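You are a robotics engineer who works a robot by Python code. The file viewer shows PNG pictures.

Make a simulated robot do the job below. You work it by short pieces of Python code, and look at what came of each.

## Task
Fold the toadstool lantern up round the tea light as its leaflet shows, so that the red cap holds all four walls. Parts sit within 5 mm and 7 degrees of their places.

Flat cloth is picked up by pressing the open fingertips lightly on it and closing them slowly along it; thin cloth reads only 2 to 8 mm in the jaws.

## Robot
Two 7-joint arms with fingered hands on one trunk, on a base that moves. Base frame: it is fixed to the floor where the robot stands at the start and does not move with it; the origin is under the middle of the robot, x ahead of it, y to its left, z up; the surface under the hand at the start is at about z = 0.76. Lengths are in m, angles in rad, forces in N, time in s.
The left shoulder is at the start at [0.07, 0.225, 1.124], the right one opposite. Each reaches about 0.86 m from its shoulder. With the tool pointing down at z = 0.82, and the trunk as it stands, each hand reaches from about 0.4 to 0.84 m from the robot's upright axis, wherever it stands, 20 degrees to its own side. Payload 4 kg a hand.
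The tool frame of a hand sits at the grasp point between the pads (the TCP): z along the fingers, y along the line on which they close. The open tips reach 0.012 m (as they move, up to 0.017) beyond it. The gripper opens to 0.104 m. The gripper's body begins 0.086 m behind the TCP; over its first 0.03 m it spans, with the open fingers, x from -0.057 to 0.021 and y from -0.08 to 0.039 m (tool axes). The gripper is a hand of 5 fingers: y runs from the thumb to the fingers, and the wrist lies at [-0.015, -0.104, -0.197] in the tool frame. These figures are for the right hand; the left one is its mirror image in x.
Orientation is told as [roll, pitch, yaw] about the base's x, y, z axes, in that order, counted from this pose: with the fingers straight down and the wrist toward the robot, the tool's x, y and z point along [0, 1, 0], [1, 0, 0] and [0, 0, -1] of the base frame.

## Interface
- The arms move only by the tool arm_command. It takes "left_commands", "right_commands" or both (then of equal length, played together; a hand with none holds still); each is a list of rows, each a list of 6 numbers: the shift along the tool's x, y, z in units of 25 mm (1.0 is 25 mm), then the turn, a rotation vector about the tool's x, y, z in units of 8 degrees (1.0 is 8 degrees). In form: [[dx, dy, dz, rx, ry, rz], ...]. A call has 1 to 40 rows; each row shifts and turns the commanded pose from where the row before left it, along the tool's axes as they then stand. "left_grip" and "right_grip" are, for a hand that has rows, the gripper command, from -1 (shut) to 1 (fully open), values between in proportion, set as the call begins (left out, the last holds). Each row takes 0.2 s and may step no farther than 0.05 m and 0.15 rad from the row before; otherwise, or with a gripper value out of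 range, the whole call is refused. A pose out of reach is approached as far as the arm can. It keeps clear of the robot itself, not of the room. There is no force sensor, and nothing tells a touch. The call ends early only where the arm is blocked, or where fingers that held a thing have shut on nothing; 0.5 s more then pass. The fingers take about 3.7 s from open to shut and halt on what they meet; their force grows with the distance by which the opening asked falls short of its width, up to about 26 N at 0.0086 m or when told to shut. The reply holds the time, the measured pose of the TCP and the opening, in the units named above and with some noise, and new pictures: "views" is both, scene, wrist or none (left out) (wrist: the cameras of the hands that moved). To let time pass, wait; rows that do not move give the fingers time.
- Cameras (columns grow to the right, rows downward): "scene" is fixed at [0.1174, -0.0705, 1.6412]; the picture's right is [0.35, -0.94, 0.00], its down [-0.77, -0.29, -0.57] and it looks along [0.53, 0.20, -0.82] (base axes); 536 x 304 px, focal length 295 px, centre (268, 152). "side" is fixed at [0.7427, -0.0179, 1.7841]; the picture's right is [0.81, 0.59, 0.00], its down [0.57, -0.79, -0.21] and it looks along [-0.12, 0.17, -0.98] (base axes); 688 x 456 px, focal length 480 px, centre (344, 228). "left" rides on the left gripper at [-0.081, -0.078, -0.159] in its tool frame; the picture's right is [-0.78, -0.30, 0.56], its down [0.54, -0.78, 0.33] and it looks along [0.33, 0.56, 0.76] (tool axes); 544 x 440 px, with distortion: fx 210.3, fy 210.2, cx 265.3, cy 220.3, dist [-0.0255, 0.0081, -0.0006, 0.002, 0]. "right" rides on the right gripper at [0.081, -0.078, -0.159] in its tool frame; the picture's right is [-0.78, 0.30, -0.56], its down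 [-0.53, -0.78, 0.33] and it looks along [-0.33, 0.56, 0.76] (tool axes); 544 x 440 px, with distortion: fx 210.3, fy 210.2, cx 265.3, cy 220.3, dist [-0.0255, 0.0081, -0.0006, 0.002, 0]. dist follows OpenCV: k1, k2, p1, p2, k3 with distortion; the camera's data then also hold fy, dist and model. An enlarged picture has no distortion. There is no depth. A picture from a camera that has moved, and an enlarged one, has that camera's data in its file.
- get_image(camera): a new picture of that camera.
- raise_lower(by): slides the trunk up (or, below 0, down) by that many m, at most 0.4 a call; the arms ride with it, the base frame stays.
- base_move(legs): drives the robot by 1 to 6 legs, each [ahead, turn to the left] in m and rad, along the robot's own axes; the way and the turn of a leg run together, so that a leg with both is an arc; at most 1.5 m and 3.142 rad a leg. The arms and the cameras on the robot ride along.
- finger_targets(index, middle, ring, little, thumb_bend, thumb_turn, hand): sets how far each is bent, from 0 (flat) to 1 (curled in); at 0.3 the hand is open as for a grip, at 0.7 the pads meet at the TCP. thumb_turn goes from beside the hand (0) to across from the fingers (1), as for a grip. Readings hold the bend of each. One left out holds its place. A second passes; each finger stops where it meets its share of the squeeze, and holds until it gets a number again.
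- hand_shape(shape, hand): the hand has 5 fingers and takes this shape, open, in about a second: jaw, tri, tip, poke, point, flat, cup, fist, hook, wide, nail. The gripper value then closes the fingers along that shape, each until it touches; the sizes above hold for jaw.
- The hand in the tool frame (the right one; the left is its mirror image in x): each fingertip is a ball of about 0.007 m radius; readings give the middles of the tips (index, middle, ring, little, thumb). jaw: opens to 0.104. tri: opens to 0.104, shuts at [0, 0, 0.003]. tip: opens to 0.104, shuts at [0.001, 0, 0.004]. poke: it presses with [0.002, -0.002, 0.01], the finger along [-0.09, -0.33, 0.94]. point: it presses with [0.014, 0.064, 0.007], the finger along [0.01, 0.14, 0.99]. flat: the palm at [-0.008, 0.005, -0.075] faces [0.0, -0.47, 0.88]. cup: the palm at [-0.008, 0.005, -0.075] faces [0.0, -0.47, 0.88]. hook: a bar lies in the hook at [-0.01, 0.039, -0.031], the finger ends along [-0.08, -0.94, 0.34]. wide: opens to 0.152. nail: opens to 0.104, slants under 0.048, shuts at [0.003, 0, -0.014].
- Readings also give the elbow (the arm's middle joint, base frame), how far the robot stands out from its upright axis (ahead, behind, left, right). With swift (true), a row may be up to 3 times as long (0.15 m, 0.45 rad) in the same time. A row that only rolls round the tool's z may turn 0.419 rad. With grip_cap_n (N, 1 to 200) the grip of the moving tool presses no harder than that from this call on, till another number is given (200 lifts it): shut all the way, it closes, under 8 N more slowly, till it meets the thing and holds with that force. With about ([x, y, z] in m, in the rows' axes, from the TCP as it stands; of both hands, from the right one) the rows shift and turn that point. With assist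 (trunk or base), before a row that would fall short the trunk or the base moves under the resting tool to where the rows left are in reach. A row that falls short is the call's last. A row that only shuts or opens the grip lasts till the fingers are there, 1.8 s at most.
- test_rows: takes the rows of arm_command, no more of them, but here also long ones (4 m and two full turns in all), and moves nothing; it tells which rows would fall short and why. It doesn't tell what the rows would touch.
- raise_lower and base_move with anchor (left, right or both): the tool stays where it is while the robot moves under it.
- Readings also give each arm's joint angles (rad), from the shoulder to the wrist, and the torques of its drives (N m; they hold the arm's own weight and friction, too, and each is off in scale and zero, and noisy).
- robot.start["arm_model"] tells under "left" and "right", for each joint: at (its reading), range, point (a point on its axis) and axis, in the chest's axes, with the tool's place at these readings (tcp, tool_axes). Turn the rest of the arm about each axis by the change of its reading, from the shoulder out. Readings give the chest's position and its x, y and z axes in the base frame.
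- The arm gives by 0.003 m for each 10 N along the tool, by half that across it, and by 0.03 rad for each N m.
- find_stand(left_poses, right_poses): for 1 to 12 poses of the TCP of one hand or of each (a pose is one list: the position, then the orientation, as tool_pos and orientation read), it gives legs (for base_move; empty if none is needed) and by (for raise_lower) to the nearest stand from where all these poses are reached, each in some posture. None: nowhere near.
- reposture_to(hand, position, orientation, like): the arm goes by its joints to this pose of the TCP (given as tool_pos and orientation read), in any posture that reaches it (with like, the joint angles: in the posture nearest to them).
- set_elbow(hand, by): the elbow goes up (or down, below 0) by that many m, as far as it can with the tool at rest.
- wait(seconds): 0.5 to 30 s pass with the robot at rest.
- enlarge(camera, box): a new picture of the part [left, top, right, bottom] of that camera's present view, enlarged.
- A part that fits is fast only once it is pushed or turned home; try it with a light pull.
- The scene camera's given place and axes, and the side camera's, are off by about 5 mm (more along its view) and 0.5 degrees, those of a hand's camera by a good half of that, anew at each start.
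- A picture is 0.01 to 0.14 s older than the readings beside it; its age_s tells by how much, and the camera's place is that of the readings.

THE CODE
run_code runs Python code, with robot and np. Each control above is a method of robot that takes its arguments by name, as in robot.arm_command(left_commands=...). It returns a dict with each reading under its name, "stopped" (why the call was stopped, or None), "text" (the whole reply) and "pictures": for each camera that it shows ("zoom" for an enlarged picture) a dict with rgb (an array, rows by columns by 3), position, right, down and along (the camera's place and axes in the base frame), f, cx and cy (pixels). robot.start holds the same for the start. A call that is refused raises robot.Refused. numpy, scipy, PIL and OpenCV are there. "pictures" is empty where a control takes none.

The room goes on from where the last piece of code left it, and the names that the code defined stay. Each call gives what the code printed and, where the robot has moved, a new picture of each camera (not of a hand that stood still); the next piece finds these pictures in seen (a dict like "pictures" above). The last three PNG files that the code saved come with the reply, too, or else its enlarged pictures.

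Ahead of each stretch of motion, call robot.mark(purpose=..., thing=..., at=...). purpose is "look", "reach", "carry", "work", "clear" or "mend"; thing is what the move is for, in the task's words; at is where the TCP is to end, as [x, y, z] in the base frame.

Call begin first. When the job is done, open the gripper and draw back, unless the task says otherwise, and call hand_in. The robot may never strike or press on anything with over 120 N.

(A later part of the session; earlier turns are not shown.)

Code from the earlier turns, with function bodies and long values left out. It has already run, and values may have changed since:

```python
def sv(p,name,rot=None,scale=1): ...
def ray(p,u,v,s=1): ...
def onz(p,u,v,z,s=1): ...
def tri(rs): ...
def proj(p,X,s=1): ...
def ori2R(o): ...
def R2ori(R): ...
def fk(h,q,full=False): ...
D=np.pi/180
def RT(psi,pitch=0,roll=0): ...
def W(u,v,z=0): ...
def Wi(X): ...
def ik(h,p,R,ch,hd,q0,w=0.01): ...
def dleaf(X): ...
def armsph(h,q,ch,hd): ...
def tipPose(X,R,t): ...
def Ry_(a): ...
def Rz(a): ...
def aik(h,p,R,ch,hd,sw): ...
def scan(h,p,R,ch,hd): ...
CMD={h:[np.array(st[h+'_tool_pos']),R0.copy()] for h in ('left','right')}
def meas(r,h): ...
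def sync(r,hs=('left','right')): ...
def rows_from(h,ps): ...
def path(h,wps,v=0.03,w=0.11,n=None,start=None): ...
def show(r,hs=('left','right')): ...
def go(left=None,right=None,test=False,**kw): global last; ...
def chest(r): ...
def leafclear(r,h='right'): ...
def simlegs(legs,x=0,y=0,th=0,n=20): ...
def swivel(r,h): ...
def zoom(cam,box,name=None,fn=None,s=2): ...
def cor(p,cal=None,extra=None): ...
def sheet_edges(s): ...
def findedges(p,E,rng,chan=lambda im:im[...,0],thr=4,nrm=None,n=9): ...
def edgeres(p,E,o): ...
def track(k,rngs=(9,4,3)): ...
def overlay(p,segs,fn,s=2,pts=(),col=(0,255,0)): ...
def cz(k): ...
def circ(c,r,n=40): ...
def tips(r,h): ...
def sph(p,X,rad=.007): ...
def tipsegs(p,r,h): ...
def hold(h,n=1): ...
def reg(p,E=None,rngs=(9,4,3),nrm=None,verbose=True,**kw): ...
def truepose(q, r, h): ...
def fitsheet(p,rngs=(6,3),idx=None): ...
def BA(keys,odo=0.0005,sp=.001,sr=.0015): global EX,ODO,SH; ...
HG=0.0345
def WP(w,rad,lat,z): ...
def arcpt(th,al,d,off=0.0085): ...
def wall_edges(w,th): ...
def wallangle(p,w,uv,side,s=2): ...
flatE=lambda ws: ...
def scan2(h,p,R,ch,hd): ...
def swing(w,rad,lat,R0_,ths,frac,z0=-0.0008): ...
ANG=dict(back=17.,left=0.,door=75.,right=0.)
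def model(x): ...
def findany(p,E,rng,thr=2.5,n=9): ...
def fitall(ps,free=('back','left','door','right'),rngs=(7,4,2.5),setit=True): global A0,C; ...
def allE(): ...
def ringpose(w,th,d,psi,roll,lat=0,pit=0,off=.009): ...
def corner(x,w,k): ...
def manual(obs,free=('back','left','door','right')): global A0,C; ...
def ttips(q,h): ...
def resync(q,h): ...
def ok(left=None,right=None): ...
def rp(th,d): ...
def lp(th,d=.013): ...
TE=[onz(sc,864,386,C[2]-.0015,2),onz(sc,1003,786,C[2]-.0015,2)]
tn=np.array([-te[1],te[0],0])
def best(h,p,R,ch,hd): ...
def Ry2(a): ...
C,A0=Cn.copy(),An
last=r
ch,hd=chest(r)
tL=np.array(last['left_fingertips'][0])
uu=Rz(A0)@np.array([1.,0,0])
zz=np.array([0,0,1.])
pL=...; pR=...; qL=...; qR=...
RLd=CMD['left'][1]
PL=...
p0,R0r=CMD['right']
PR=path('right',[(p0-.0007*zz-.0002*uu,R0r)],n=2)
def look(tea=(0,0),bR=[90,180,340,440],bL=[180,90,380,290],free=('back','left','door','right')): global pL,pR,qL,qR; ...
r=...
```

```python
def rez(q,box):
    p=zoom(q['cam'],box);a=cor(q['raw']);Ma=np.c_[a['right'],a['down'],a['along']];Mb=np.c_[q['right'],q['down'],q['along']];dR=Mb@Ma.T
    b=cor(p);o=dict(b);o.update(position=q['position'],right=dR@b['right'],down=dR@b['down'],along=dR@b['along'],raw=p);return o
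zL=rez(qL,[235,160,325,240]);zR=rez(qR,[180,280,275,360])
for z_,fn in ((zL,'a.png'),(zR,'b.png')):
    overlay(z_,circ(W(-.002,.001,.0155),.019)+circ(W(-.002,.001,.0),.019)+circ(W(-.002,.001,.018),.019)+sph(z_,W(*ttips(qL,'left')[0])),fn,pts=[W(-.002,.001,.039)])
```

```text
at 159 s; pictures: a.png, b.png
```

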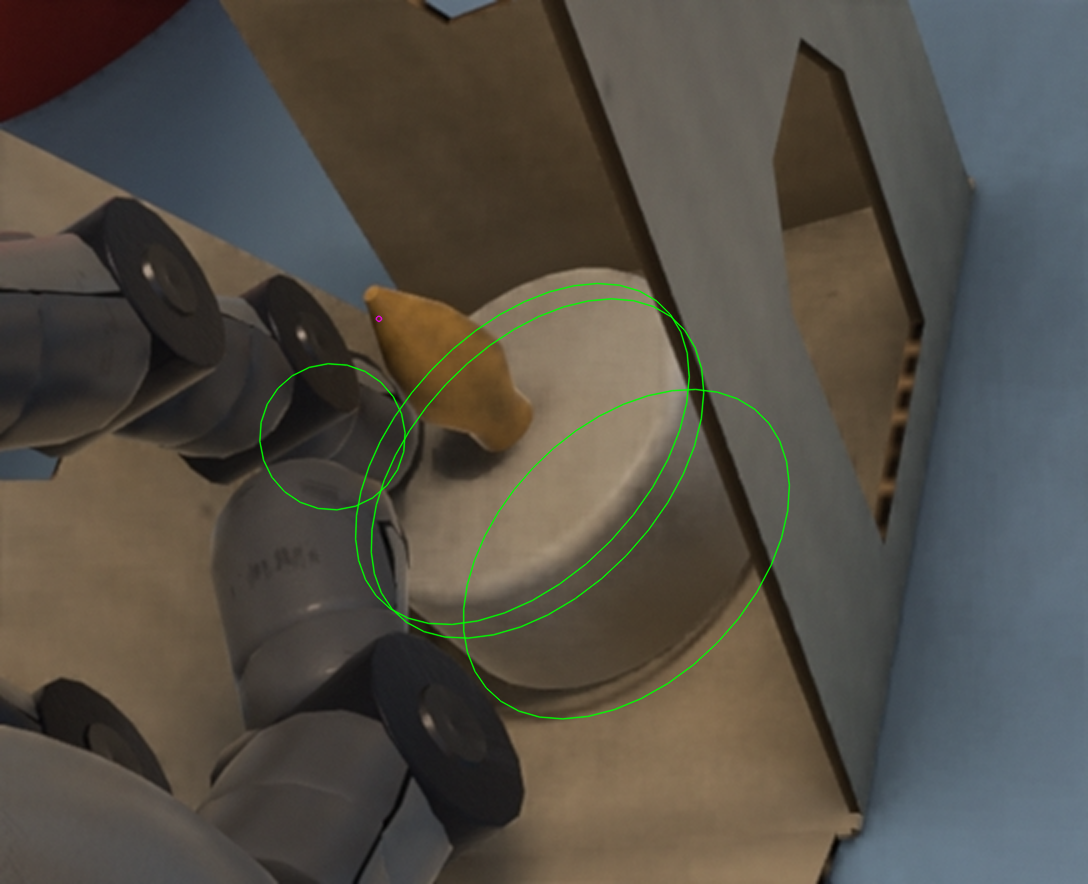

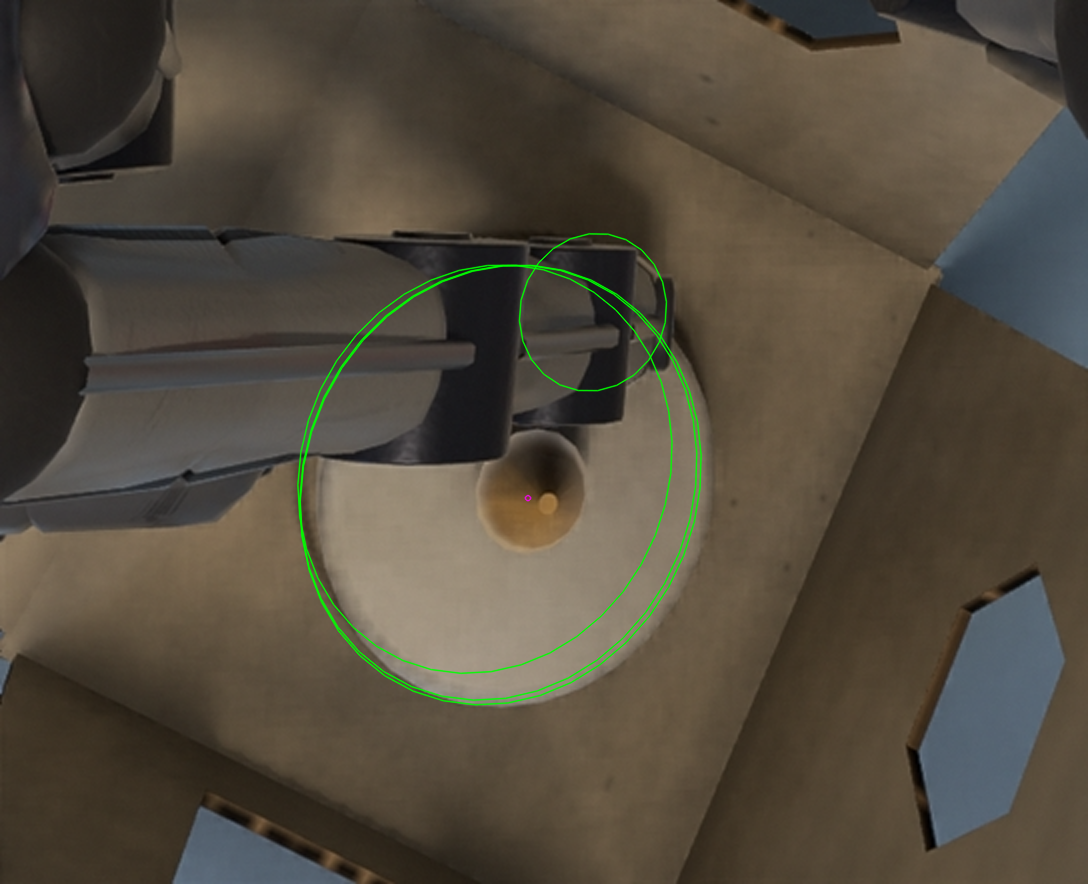

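```python
resync(qL,'left');tL=np.array(last['left_fingertips'][0])
RLf=RT(A0/D-57,32,0);al=55
def fp(th,d,u,off=.0085,R=None):
    a,z=arcpt(th,al,d,off);return tipPose(W(u,a,z),RLf if R is None else R,tL)
RLd=CMD['left'][1]
wl=[tipPose(W(.0175,.007,.040),RLd,tL),tipPose(W(.018,.06,.045),RT(A0/D-59,19,0),tL),tipPose(W(.018,.128,.040),RT(A0/D-57,29,0),tL),tipPose(W(.018,.149,.018),RLf,tL),fp(9,.018,.020,.0135)]
PL=path('left',wl,v=.016,w=.06)
p0,R0r=CMD['right']
PR=path('right',[(p0-.0012*zz-.0003*uu,R0r)],n=3)
print([best('left',*w_,ch,hd) for w_ in wl]);print(Wi(PL[-1][0]+RLf@tL),(PL[-1][0]+RLf@tL-TE[0])@tn)
robot.mark(purpose='reach',thing='left wall of the lantern',at=[float(x) for x in PL[-1][0]])
if ok(left=PL,right=PR):
    r=go(left=PL,right=PR)
    ANG.update(left=8.8)
    look((-.002,0),bL=[170,60,370,260])
```

```text
['sw60 m1.03 L0.498 out0.09', 'sw60 m0.95 L0.533 out0.15', 'sw50 m0.75 L0.596 out0.22', 'sw10 m0.43 L0.632 out0.24', 'far']
[ 0.02    0.1296 -0.0075] 0.04308262133702687
17 rows: every row is in reach
t 162.5 stopped None chest [0.3011, 0.1431, 1.2807]
left pos [0.8295 0.3745 0.7179] err mm [-0.5  0.1 -1.8] rot err deg [ 0.11 -0.13  0.12] w 0.0961 point bend [0.29, 1.0, 1.0, 1.0, 0.98, 0.87]
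   q [0.681, 0.545, -1.508, 0.25, -0.045, 1.367, 0.761] tq [12.53, 6.35, 2.33, -1.41, 0.72, 0.65, -0.07] elbow [0.6049, 0.481, 1.055]
   tips [[-0.0136, 0.0629, -0.0002], [0.0082, -0.0072, -0.0578], [0.0247, -0.01, -0.0631], [0.0371, -0.0082, -0.0676], [-0.0179, 0.0313, -0.0269]]
right pos [0.8174 0.1851 0.8391] err mm [-1.   0.  -0.7] rot err deg [-0.13 -0.02  0.01] w 0.0001 tri bend [0.7, 0.71, 1.0, 1.0, 0.7, 1.0]
   q [0.953, 0.105, -1.553, 1.431, 0.435, -1.206, 1.752] tq [11.17, -3.79, 4.96, 5.68, -0.08, 0.03, -0.38] elbow [0.6035, -0.1419, 1.0908]
   tips [[0.0083, 0.0056, 0.0036], [-0.0081, 0.004, 0.0049], [-0.025, -0.0046, -0.0663], [-0.0368, -0.0068, -0.0702], [0.0009, -0.007, 0.0024]]
shift mm [-2.3  1.8] yaw -0.29 {'back': np.float64(73.0), 'left': np.float64(7.8), 'door': np.float64(74.2), 'right': np.float64(78.9)} [99, 62] [-0.5  0.2 -1.1  1.2 -1.5 -1.8 -0.8 -0.7  0.6  1.7  1.1 -0.2]
R tips [[0.0652, 0.0092, 0.0772], [0.0642, -0.0063, 0.0717], [0.0533, 0.0007, 0.0781]]
L tips [[0.0218, 0.1269, -0.0085], [-0.0043, 0.1588, -0.0026]]
at 162 s; pictures: scene, left, side, a.png, b.png
```

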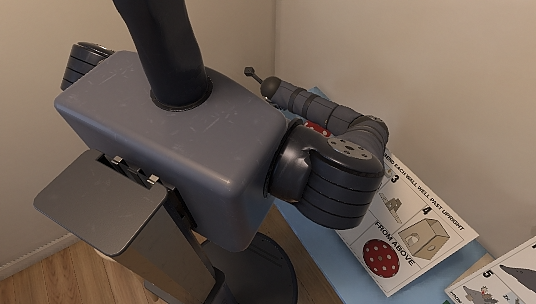

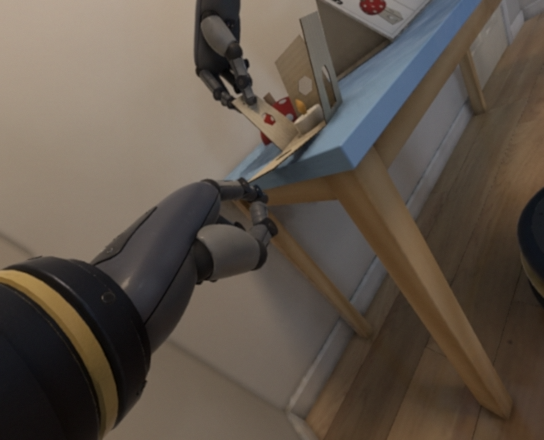

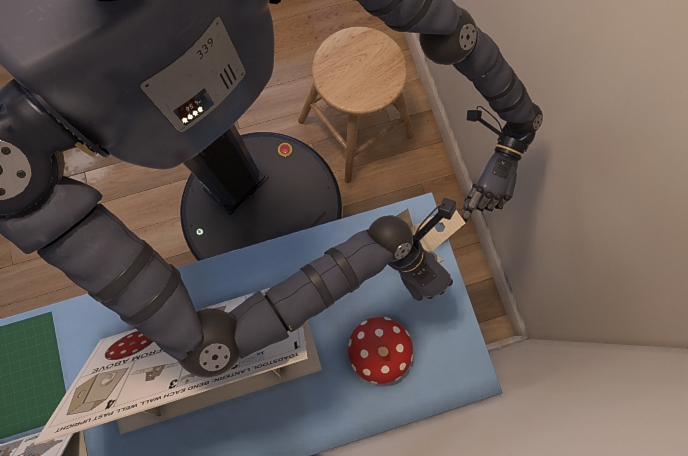

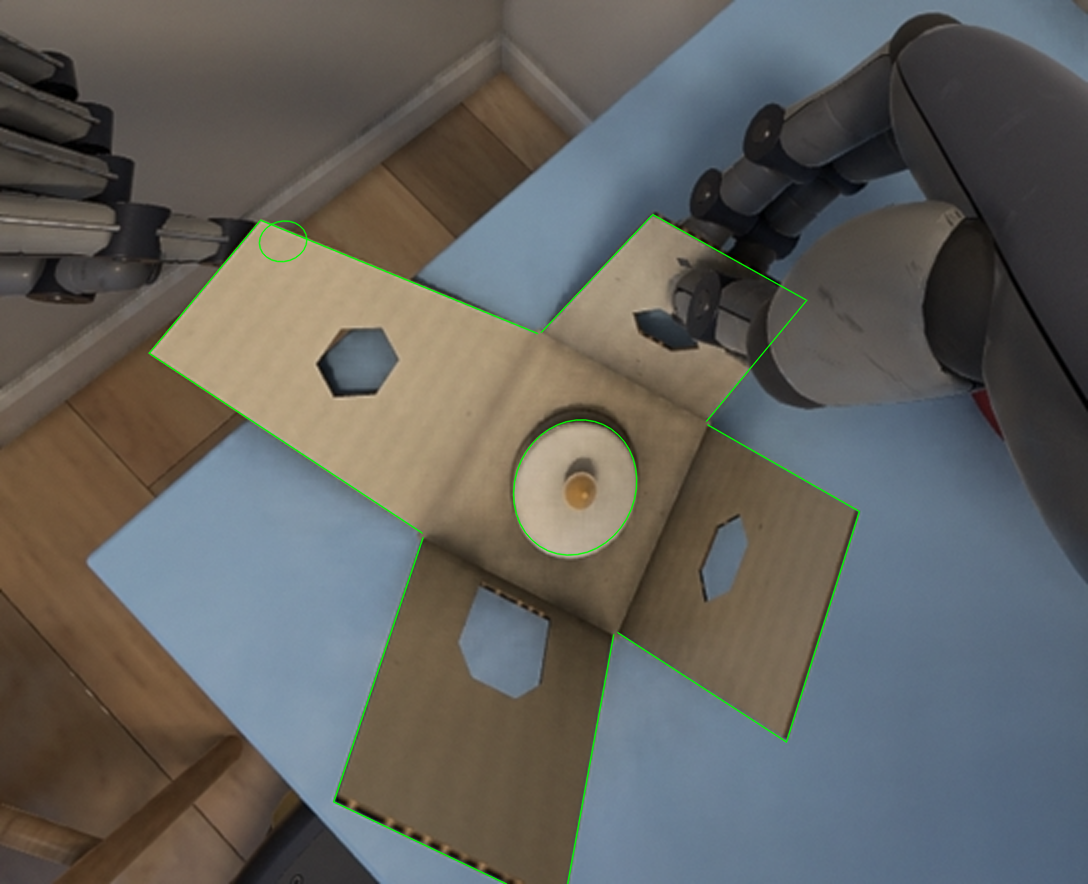

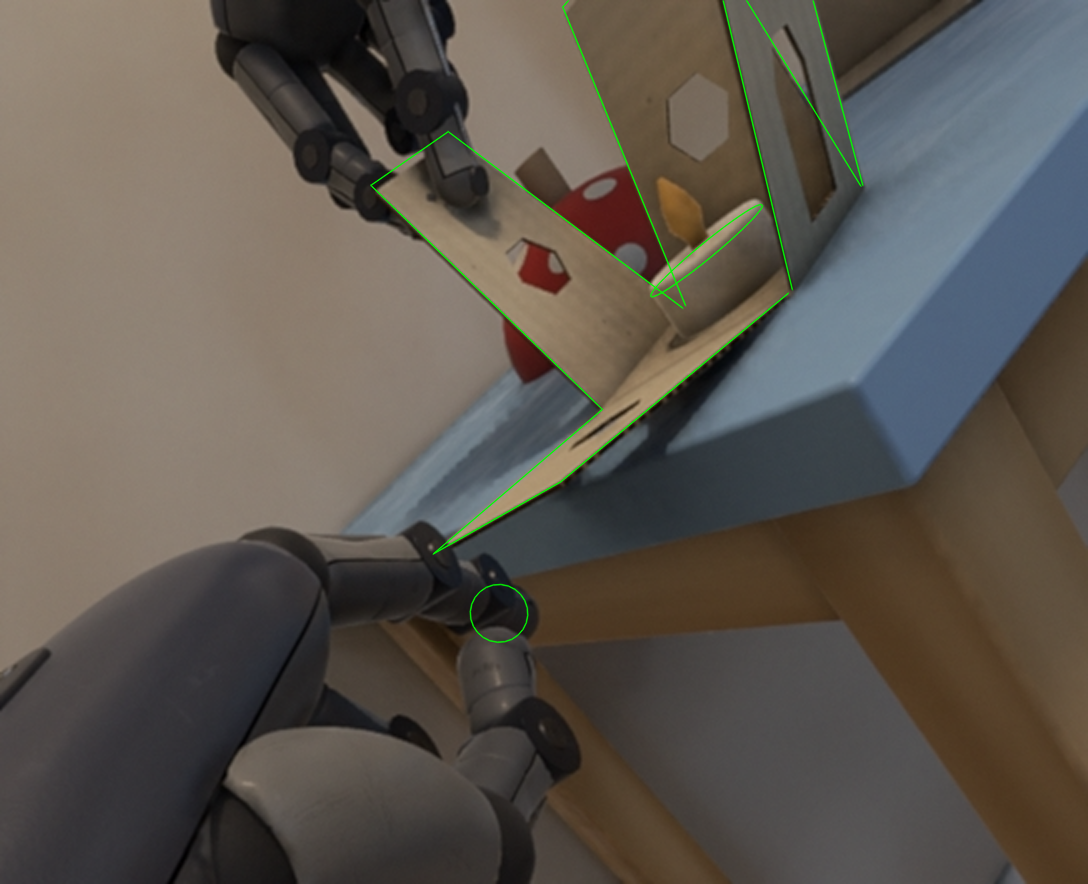

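```python
resync(qL,'left')
wl=[fp(10,.018,.020),fp(20,.0165,.018),fp(35,.0145,.015),fp(52,.0125,.012)]
PL=path('left',wl,v=.009,w=.06)
robot.mark(purpose='work',thing='left wall of the lantern',at=[float(x) for x in fp(135,.018,.002)[0]])
if ok(left=PL):
    r=go(left=PL)
    ANG.update(left=52)
    look((-.002,0),bL=[170,70,380,280])
```

```text
12 rows: every row is in reach
t 165.1 stopped None chest [0.301, 0.1433, 1.2807]
left pos [0.8083 0.3469 0.7857] err mm [ 0.   1.3 -1.7] rot err deg [ 0.11 -0.13  0.12] w 0.0961 point bend [0.29, 1.0, 1.0, 1.0, 0.98, 0.87]
   q [0.712, 0.941, -1.504, 1.077, -0.07, 0.935, 0.846] tq [11.33, 7.85, 5.07, 0.84, 0.67, 0.72, 0.03] elbow [0.5683, 0.5903, 1.1235]
   tips [[-0.0136, 0.0629, -0.0002], [0.0082, -0.0072, -0.0578], [0.0247, -0.01, -0.0631], [0.0371, -0.0082, -0.0676], [-0.0179, 0.0313, -0.0269]]
shift mm [-0.4 -0.6] yaw 0.1 {'back': np.float64(72.4), 'left': np.float64(50.9), 'door': np.float64(74.2), 'right': np.float64(78.9)} [96, 85] [-0.1 -0.2 -0.7  1.7 -0.2 -1.3 -0.7 -0.8 -0.1  3.7 -1.8  1.4]
R tips [[0.066, 0.0095, 0.077], [0.065, -0.0061, 0.0715], [0.0541, 0.0009, 0.0779]]
L tips [[0.0124, 0.0943, 0.0602], [-0.0137, 0.1262, 0.066]]
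at 165 s; pictures: scene, left, side, a.png, b.png
```

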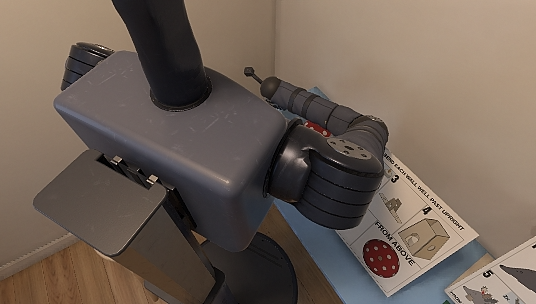

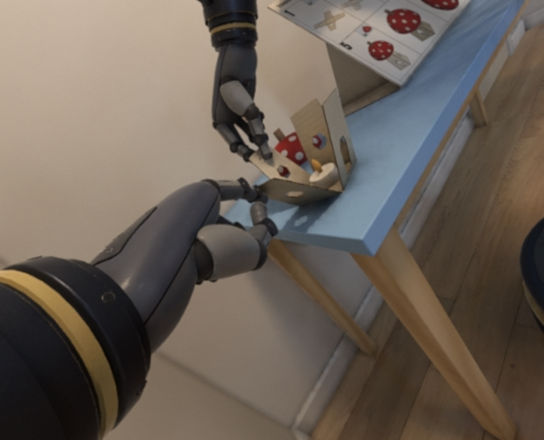

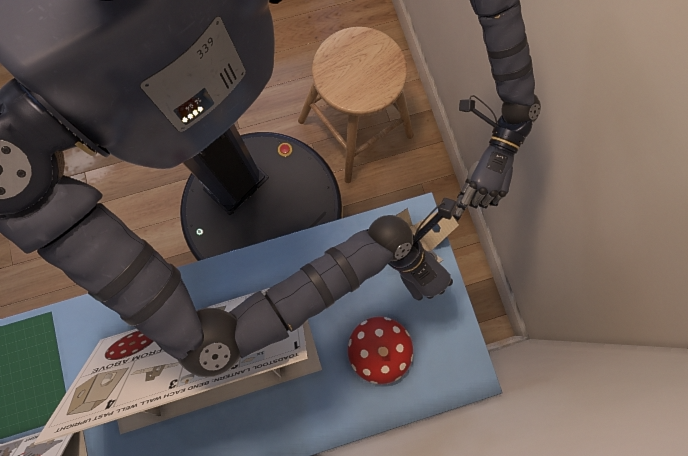

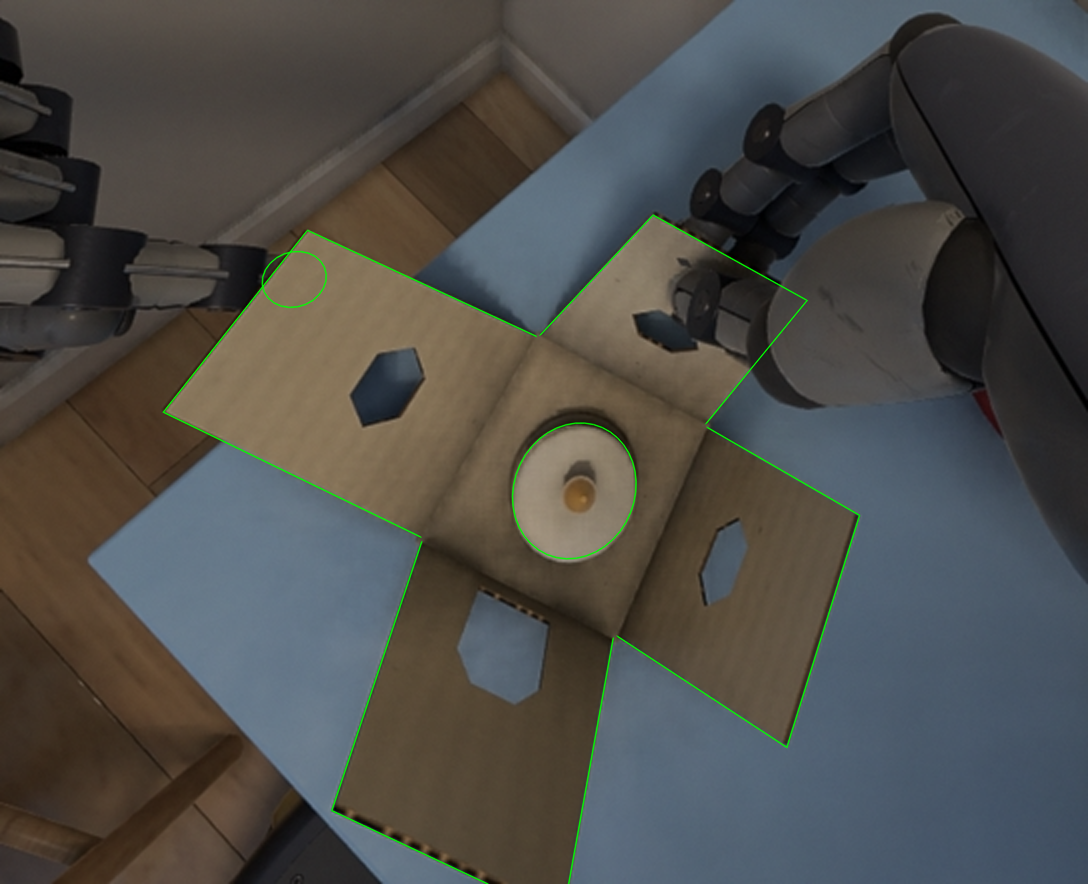

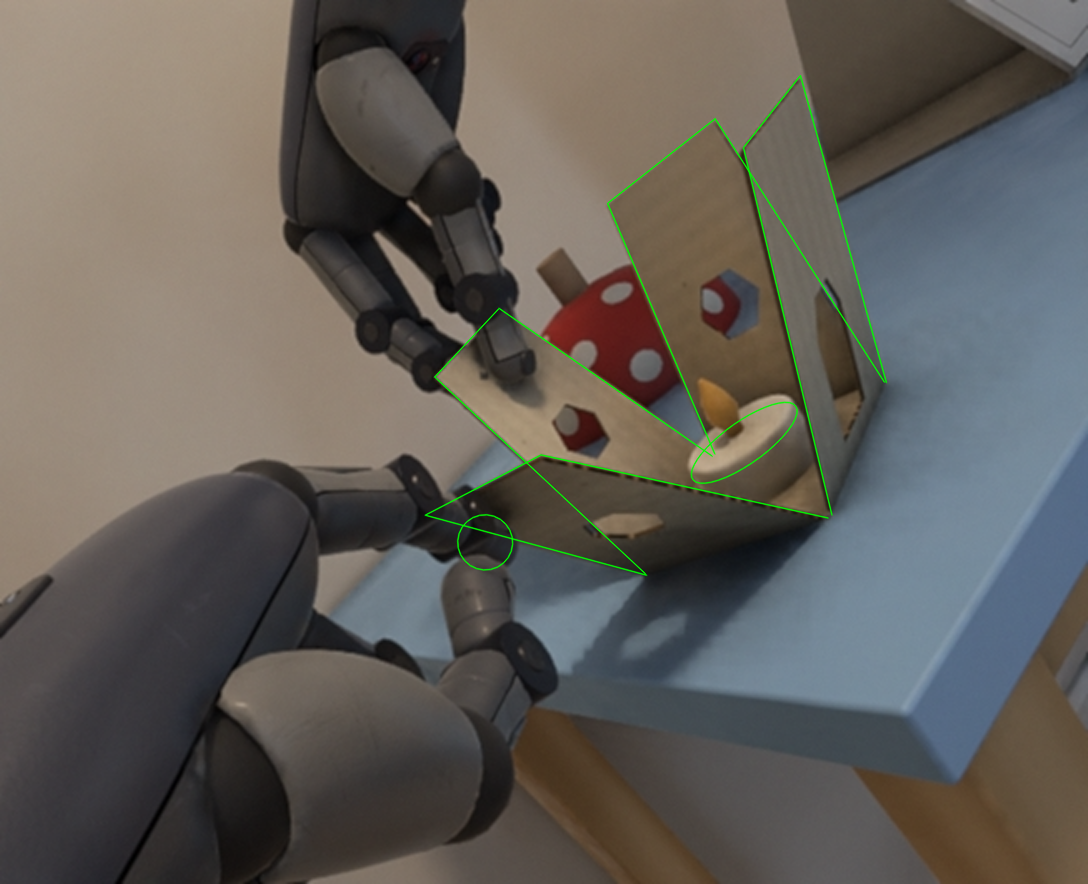

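```python
wl=[fp(65,.012,.010),fp(80,.0125,.008),fp(95,.013,.006,.009),fp(112,.0135,.0045,.0095),fp(130,.014,.003,.010)]
PL=path('left',wl,v=.011,w=.06)
if ok(left=PL):
    r=go(left=PL)
    ANG.update(left=130)
    look((-.002,0),bL=[180,100,380,300])
```

```text
14 rows: every row is in reach
t 168.3 stopped None chest [0.301, 0.1432, 1.2802]
left pos [0.7612 0.2523 0.7924] err mm [-0.3 -0.  -3.7] rot err deg [ 0.11 -0.13  0.12] w 0.0961 point bend [0.29, 1.0, 1.0, 1.0, 0.98, 0.87]
   q [0.675, 0.955, -1.522, 1.429, -0.042, 0.595, 0.801] tq [9.98, 6.16, 5.72, 2.6, 0.45, 0.64, -0.06] elbow [0.5626, 0.5946, 1.1186]
   tips [[-0.0136, 0.0629, -0.0002], [0.0082, -0.0072, -0.0578], [0.0247, -0.01, -0.0631], [0.0371, -0.0082, -0.0676], [-0.0179, 0.0313, -0.0269]]
shift mm [-0.5  0.3] yaw 0.14 {'back': np.float64(71.6), 'left': np.float64(128.8), 'door': np.float64(74.2), 'right': np.float64(78.9)} [88, 46] [-0.2 -0.7 -0.4  1.1  0.3 -0.5  0.6 -0.3  0.1  1.2  0.4  1.2]
R tips [[0.0688, 0.0092, 0.0765], [0.0657, -0.0055, 0.071], [0.0562, -0.0003, 0.0774]]
L tips [[0.0027, -0.0115, 0.0649], [-0.0233, 0.0204, 0.0708]]
at 168 s; pictures: scene, left, side, a.png, b.png
```

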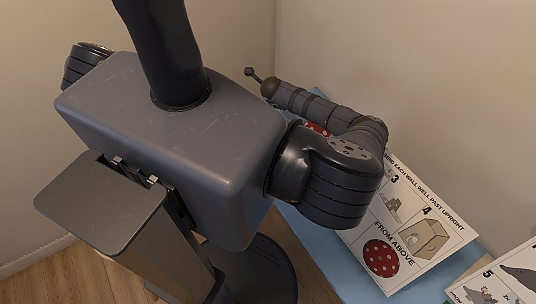

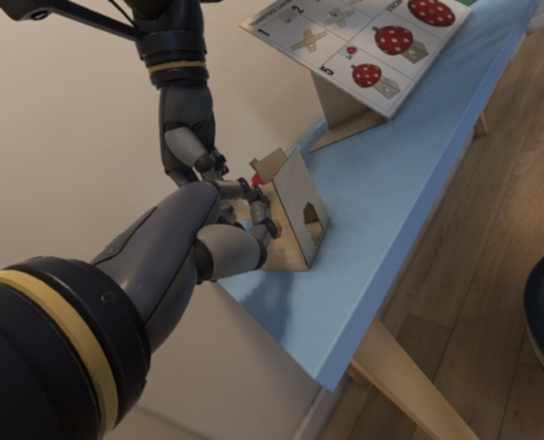

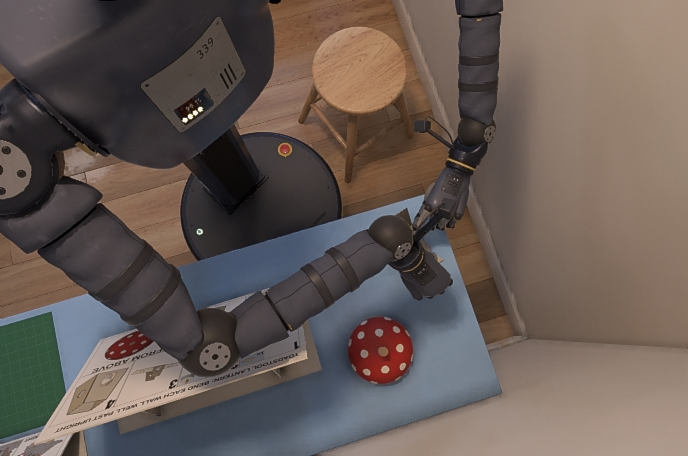

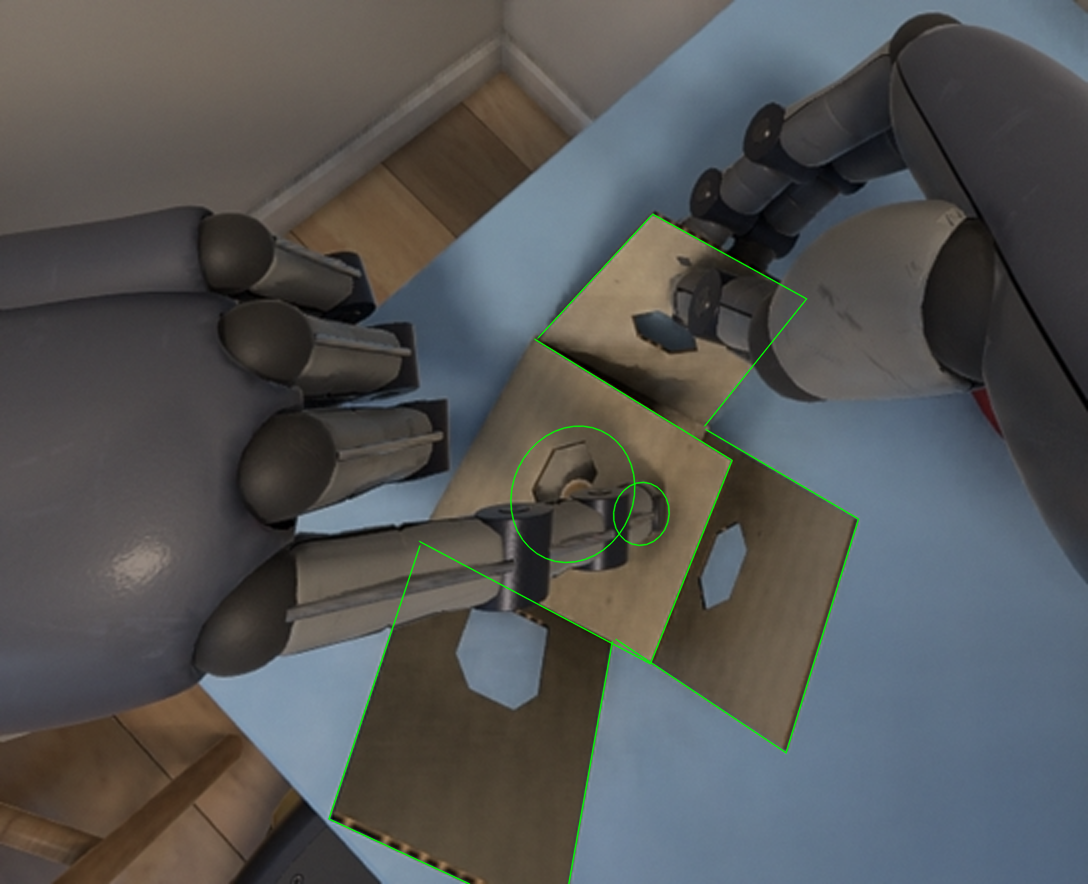

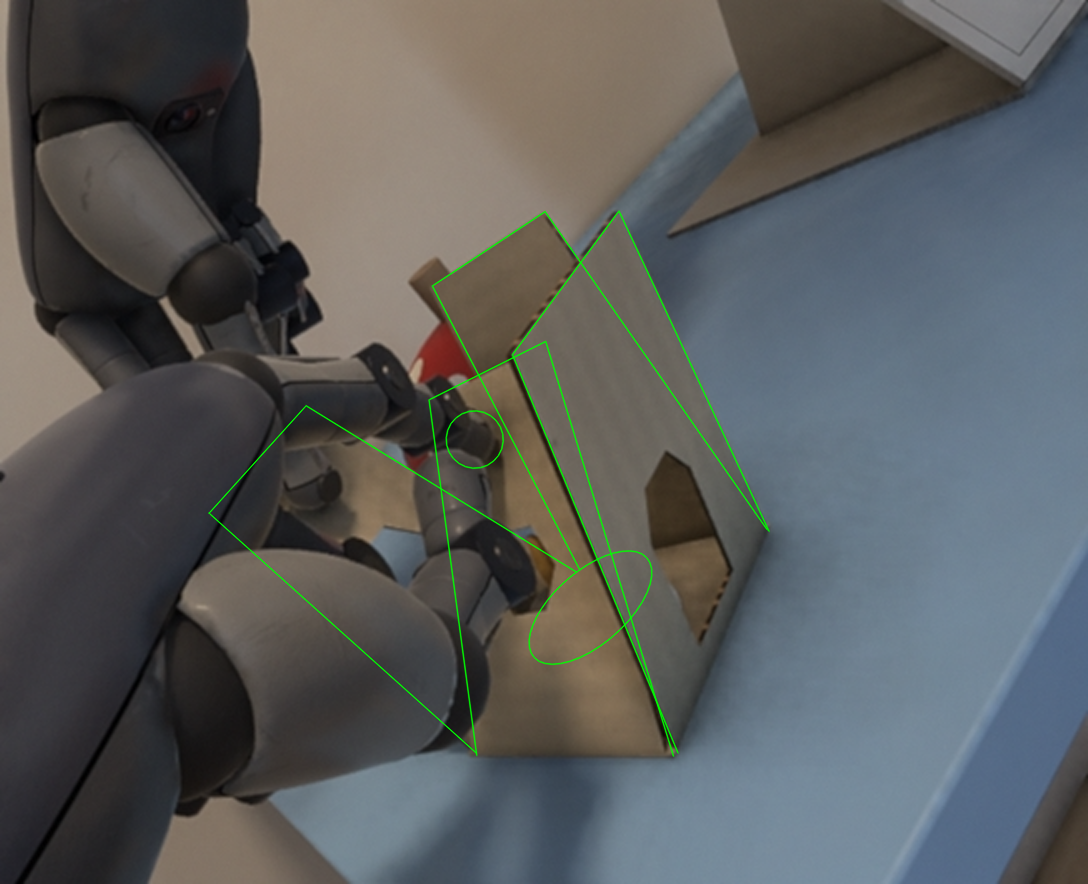

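```python
resync(qL,'left')
X0=Wi(CMD['left'][0]+CMD['left'][1]@tL)
def about_left(X,dth):
    a=np.array([X[1]-HG,X[2]]);c,s_=np.cos(dth*D),np.sin(dth*D);return np.array([X[0],HG+c*a[0]-s_*a[1],s_*a[0]+c*a[1]])
RLf=CMD['left'][1]
PL=path('left',[tipPose(W(*about_left(X0,k)),RLf,tL) for k in (3.7,7.3)],n=6)
Hb=W(HG,0,0);p0,R0r=CMD['right']
PR=path('right',[(Hb+Ry2(-k*D)@(p0-Hb),Ry2(-k*D)@R0r) for k in (3.5,7)],n=6)
print(scan2('right',*PR[-1],ch,hd))
if ok(left=PL,right=PR):
    r=go(left=PL,right=PR)
    ANG.update(left=136,back=78.5)
    look((-.002,0),bL=[180,100,380,300])
```

```text
lim  lim  157  142  128  107   85   66   52   43   42   56   77   92  L=0.496
6 rows: every row is in reach
t 169.9 stopped None chest [0.301, 0.1433, 1.2802]
left pos [0.7581 0.2472 0.787 ] err mm [0.4 2.8 1.2] rot err deg [-0.05  0.04  0.08] w 0.0961 point bend [0.29, 1.0, 1.0, 1.0, 0.98, 0.87]
   q [0.661, 0.935, -1.517, 1.422, -0.04, 0.585, 0.789] tq [10.03, 6.3, 5.3, 2.44, 0.42, 0.76, -0.04] elbow [0.5664, 0.5885, 1.116]
   tips [[-0.0136, 0.0629, -0.0002], [0.0082, -0.0072, -0.0578], [0.0247, -0.01, -0.0631], [0.0371, -0.0082, -0.0676], [-0.0179, 0.0313, -0.0269]]
right pos [0.8073 0.1885 0.843 ] err mm [-2.  -0.1  0.3] rot err deg [-0.15 -0.15  0.1 ] w 0.0001 tri bend [0.7, 0.71, 1.0, 1.0, 0.7, 1.0]
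   q [0.929, 0.103, -1.602, 1.504, 0.264, -1.272, 1.843] tq [11.36, -3.94, 5.5, 5.58, -0.4, -0.15, -0.29] elbow [0.5976, -0.1393, 1.0819]
   tips [[0.008, 0.0074, 0.0038], [-0.01, 0.0038, 0.0034], [-0.025, -0.0046, -0.0663], [-0.0368, -0.0068, -0.0702], [-0.0003, -0.006, 0.0023]]
shift mm [-0.4 -1.6] yaw 0.15 {'back': np.float64(78.9), 'left': np.float64(134.9), 'door': np.float64(74.1), 'right': np.float64(79.0)} [96, 43] [-0.   0.6 -0.  -0.6  0.1  0.1 -1.  -0.4 -0.2  0.3 -1.5  0.1]
R tips [[0.058, 0.009, 0.0803], [0.0558, -0.0087, 0.076], [0.0453, -0.0005, 0.0798]]
L tips [[0.0031, -0.0146, 0.061], [-0.0229, 0.0173, 0.0668]]
at 170 s; pictures: scene, right, left, side, a.png, b.png
```

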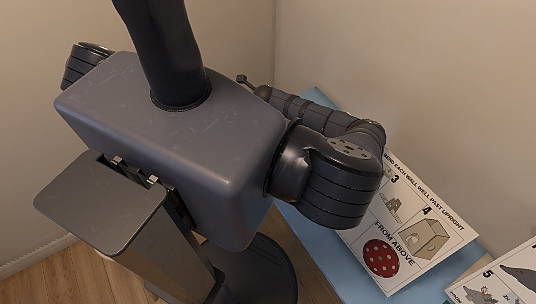

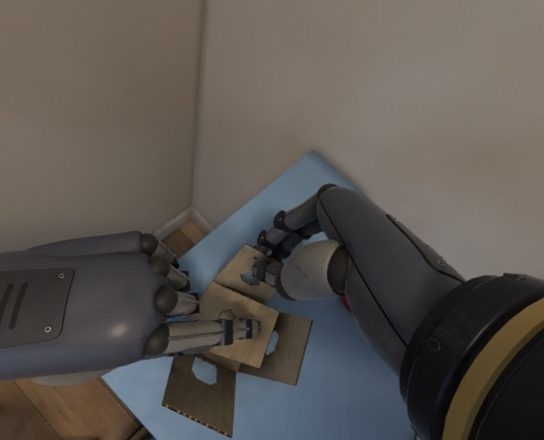

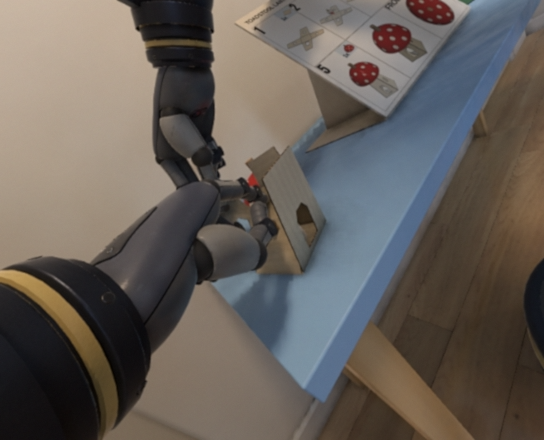

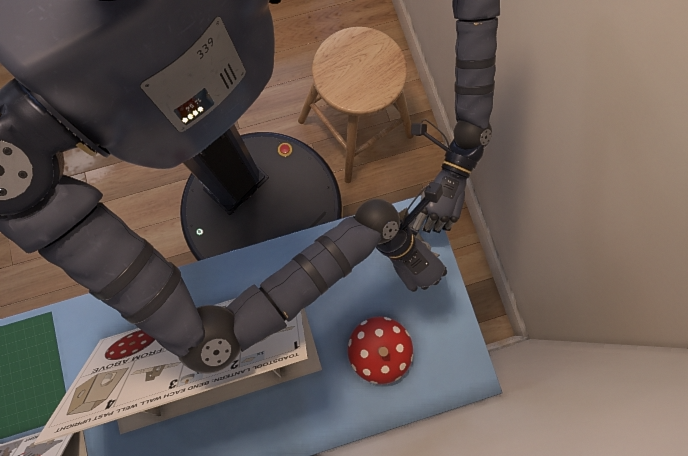

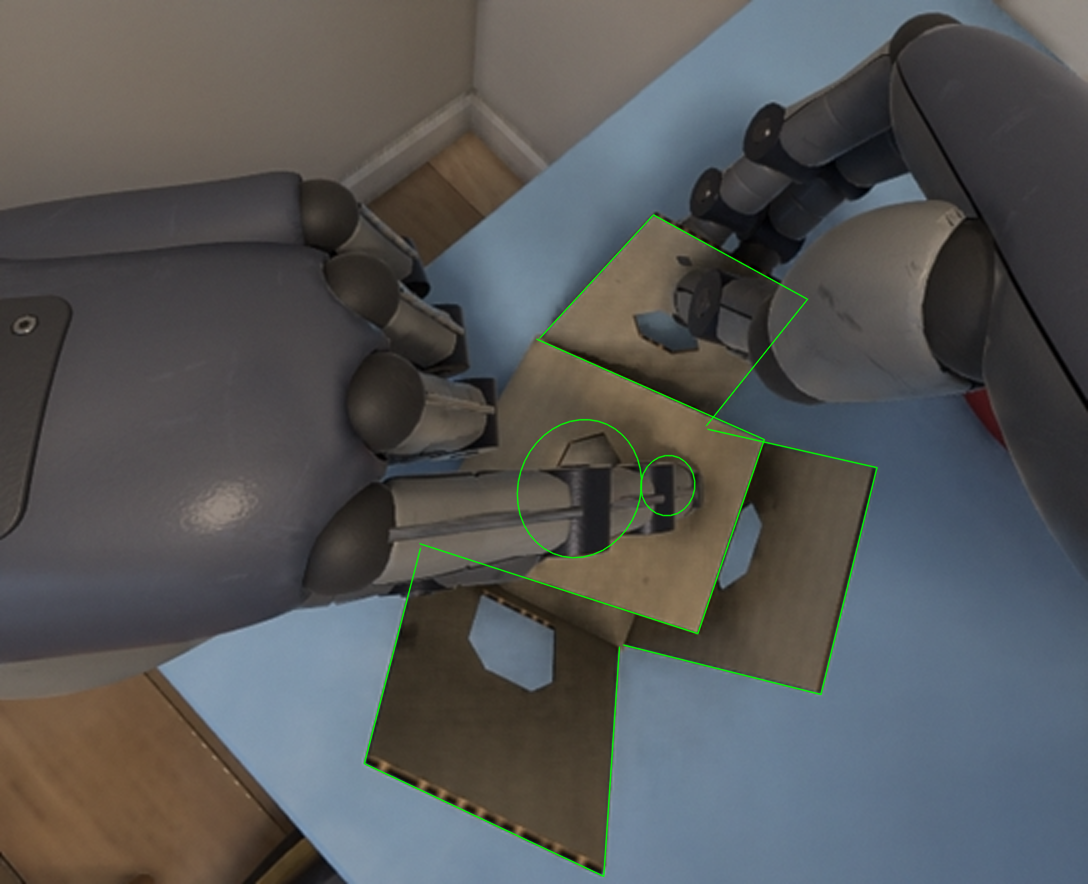

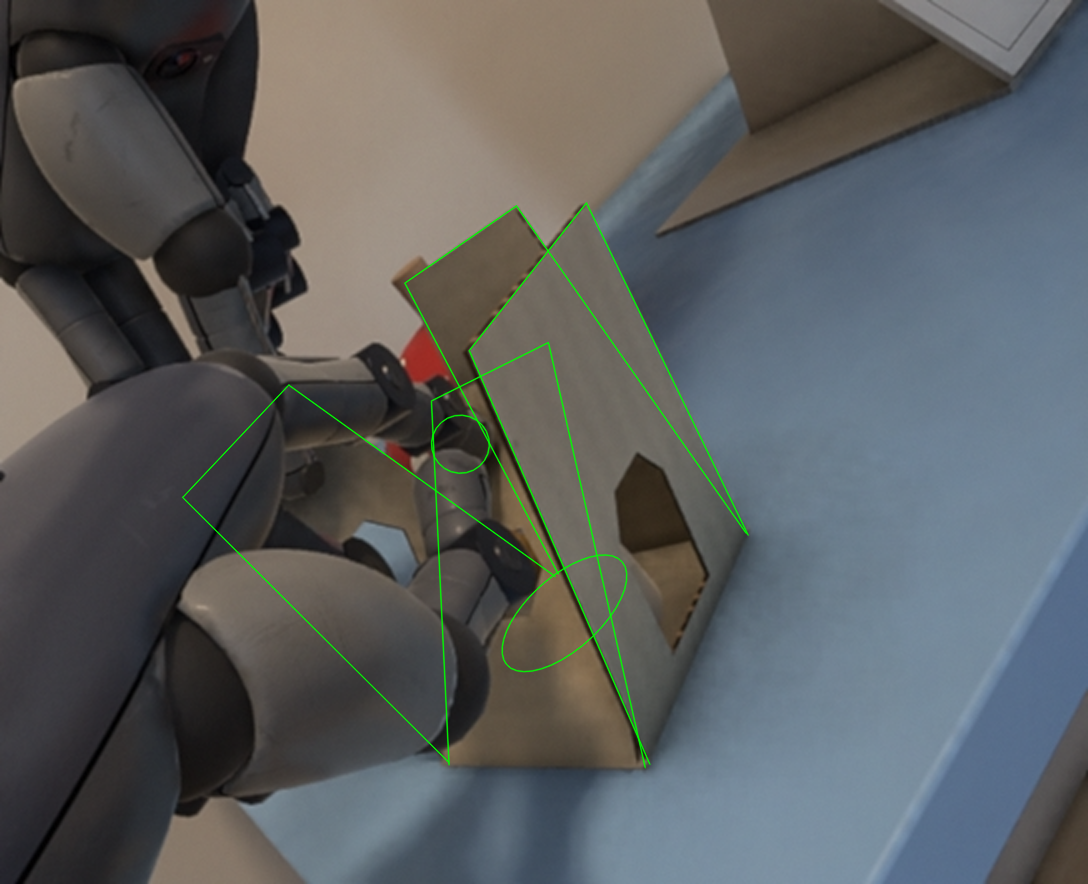

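```python
r=robot.wait(seconds=15);last=r
wl=[fp(122,.014,.003,.010),fp(108,.0135,.003,.0095),fp(94,.013,.003,.009),fp(82,.013,.003),fp(72,.013,.003)]
PL=path('left',wl,v=.011)
if ok(left=PL):
    r=go(left=PL)
    ANG.update(left=80.5,back=78.5)
    look((-.002,-.002),bL=[170,80,390,300])
```

```text
12 rows: every row is in reach
t 187.6 stopped None chest [0.301, 0.1433, 1.2802]
left pos [0.7914 0.3276 0.8044] err mm [2.8 3.  1.2] rot err deg [0.   0.05 0.08] w 0.0961 point bend [0.29, 1.0, 1.0, 1.0, 0.98, 0.87]
   q [0.721, 1.016, -1.52, 1.272, -0.061, 0.813, 0.852] tq [11.28, 7.84, 5.69, 1.38, 0.6, 0.65, 0.05] elbow [0.5628, 0.6102, 1.1377]
   tips [[-0.0139, 0.0615, -0.0004], [0.0082, -0.0072, -0.0578], [0.0247, -0.01, -0.0631], [0.0371, -0.0082, -0.0676], [-0.0179, 0.0313, -0.0269]]
shift mm [-1.1  1.8] yaw 0.3 {'back': np.float64(78.2), 'left': np.float64(80.3), 'door': np.float64(74.2), 'right': np.float64(79.1)} [95, 86] [-1.9  0.7 -0.2  1.3 -0.7 -0.2 -0.2 -0.6  1.8  1.3  0.8 -2.3]
R tips [[0.0589, 0.0088, 0.0796], [0.0572, -0.0056, 0.0754], [0.0462, -0.0007, 0.079]]
L tips [[0.0064, 0.0695, 0.0765], [-0.0184, 0.1007, 0.0829]]
at 188 s; pictures: scene, left, side, a.png, b.png
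```

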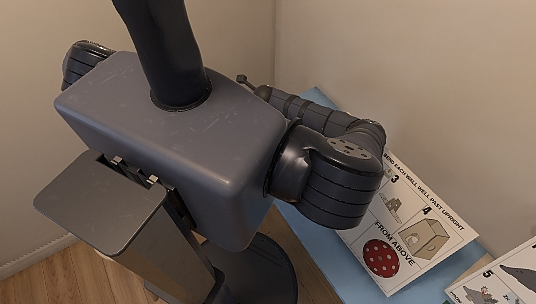

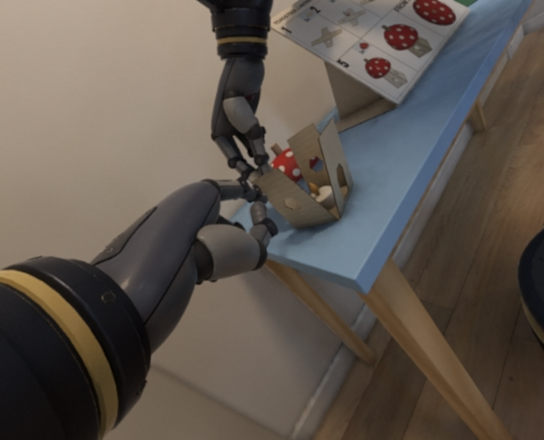

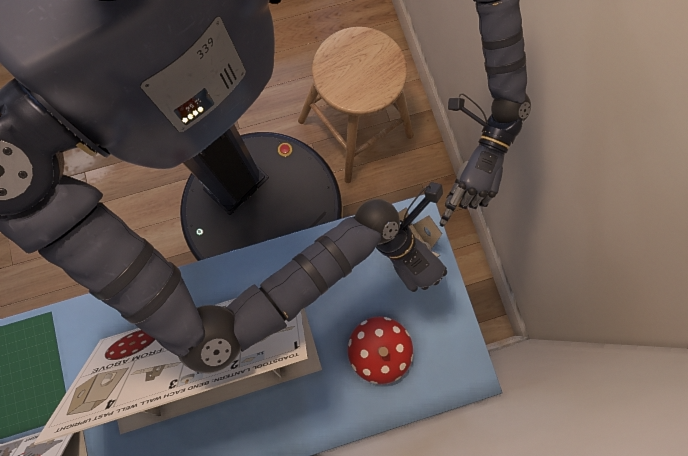

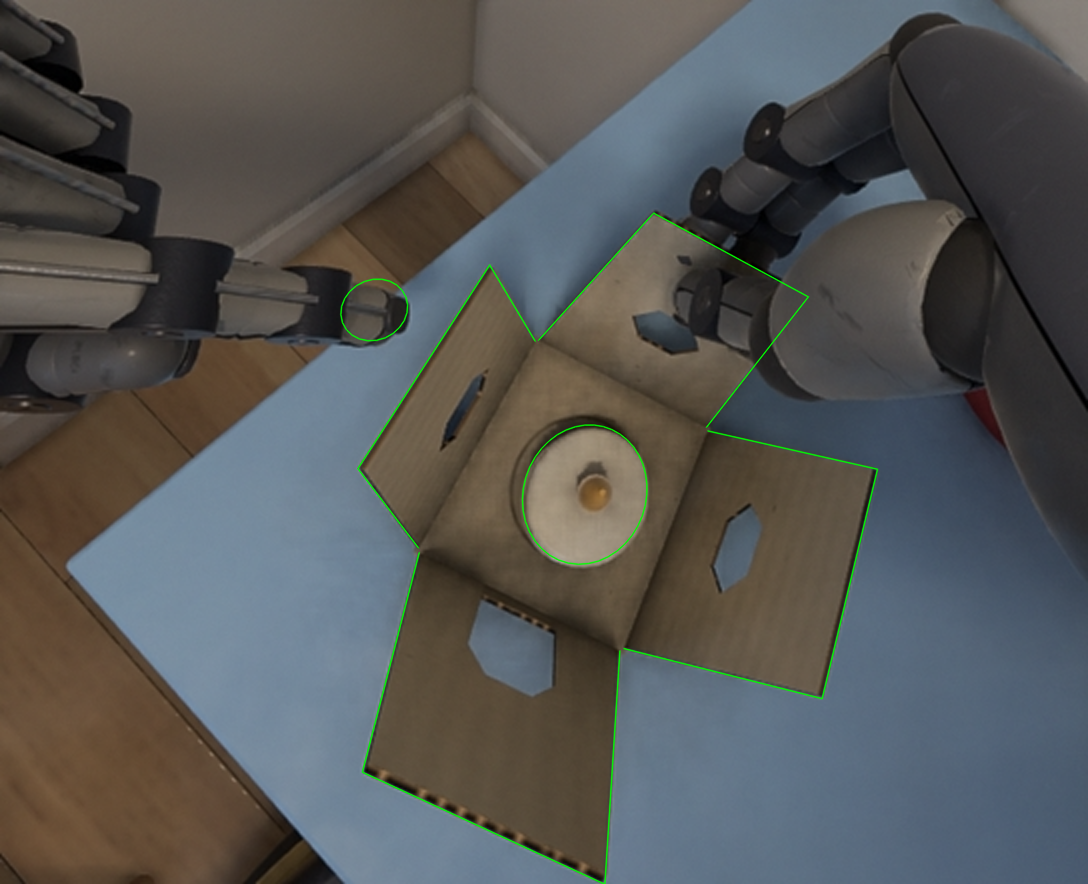

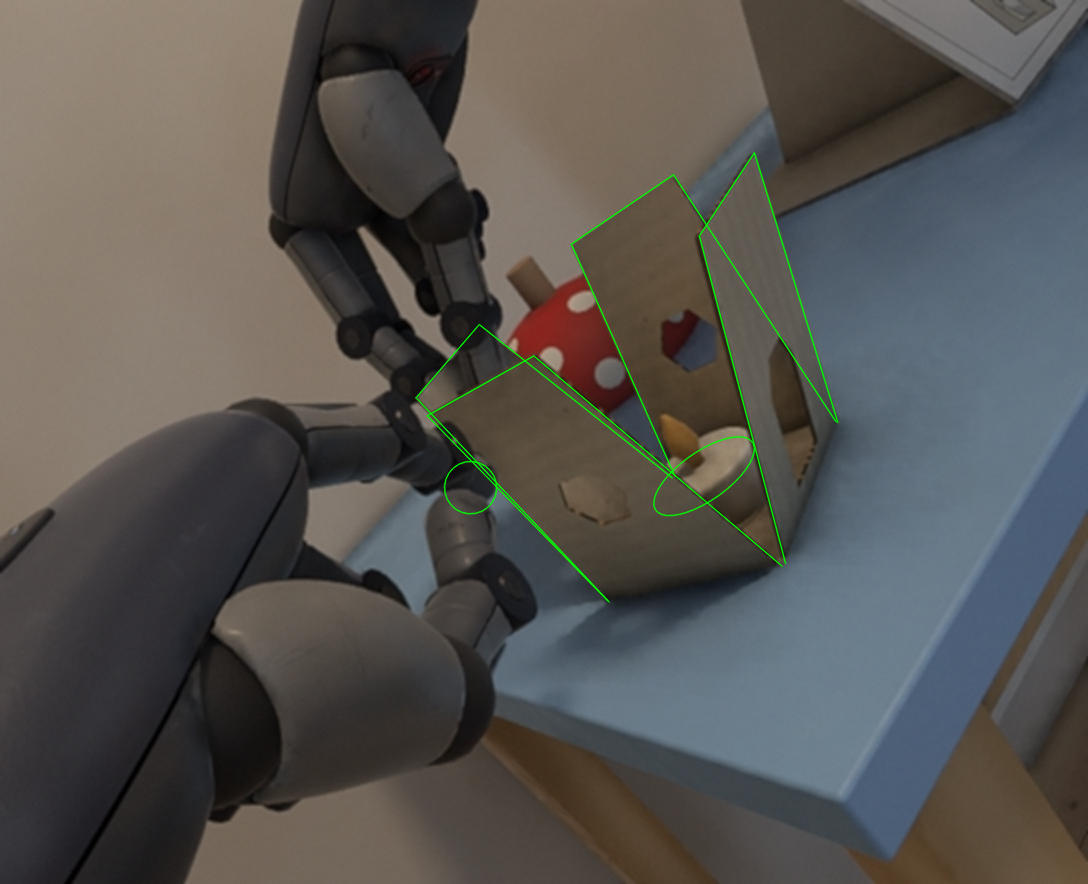

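```python
zR=rez(qR,[180,280,275,360])
overlay(zR,circ(W(-.002,-.0025,.017),.019)+circ(W(0,0,.0),.0197),'a.png',pts=[W(-.002,-.0025,.041)])
p=zoom('left',[345,5,435,90],'lf5','b.png')
p=zoom('scene',[340,130,500,300],'lfs','c.png')
```

```text
at 188 s; pictures: a.png, b.png, c.png
```

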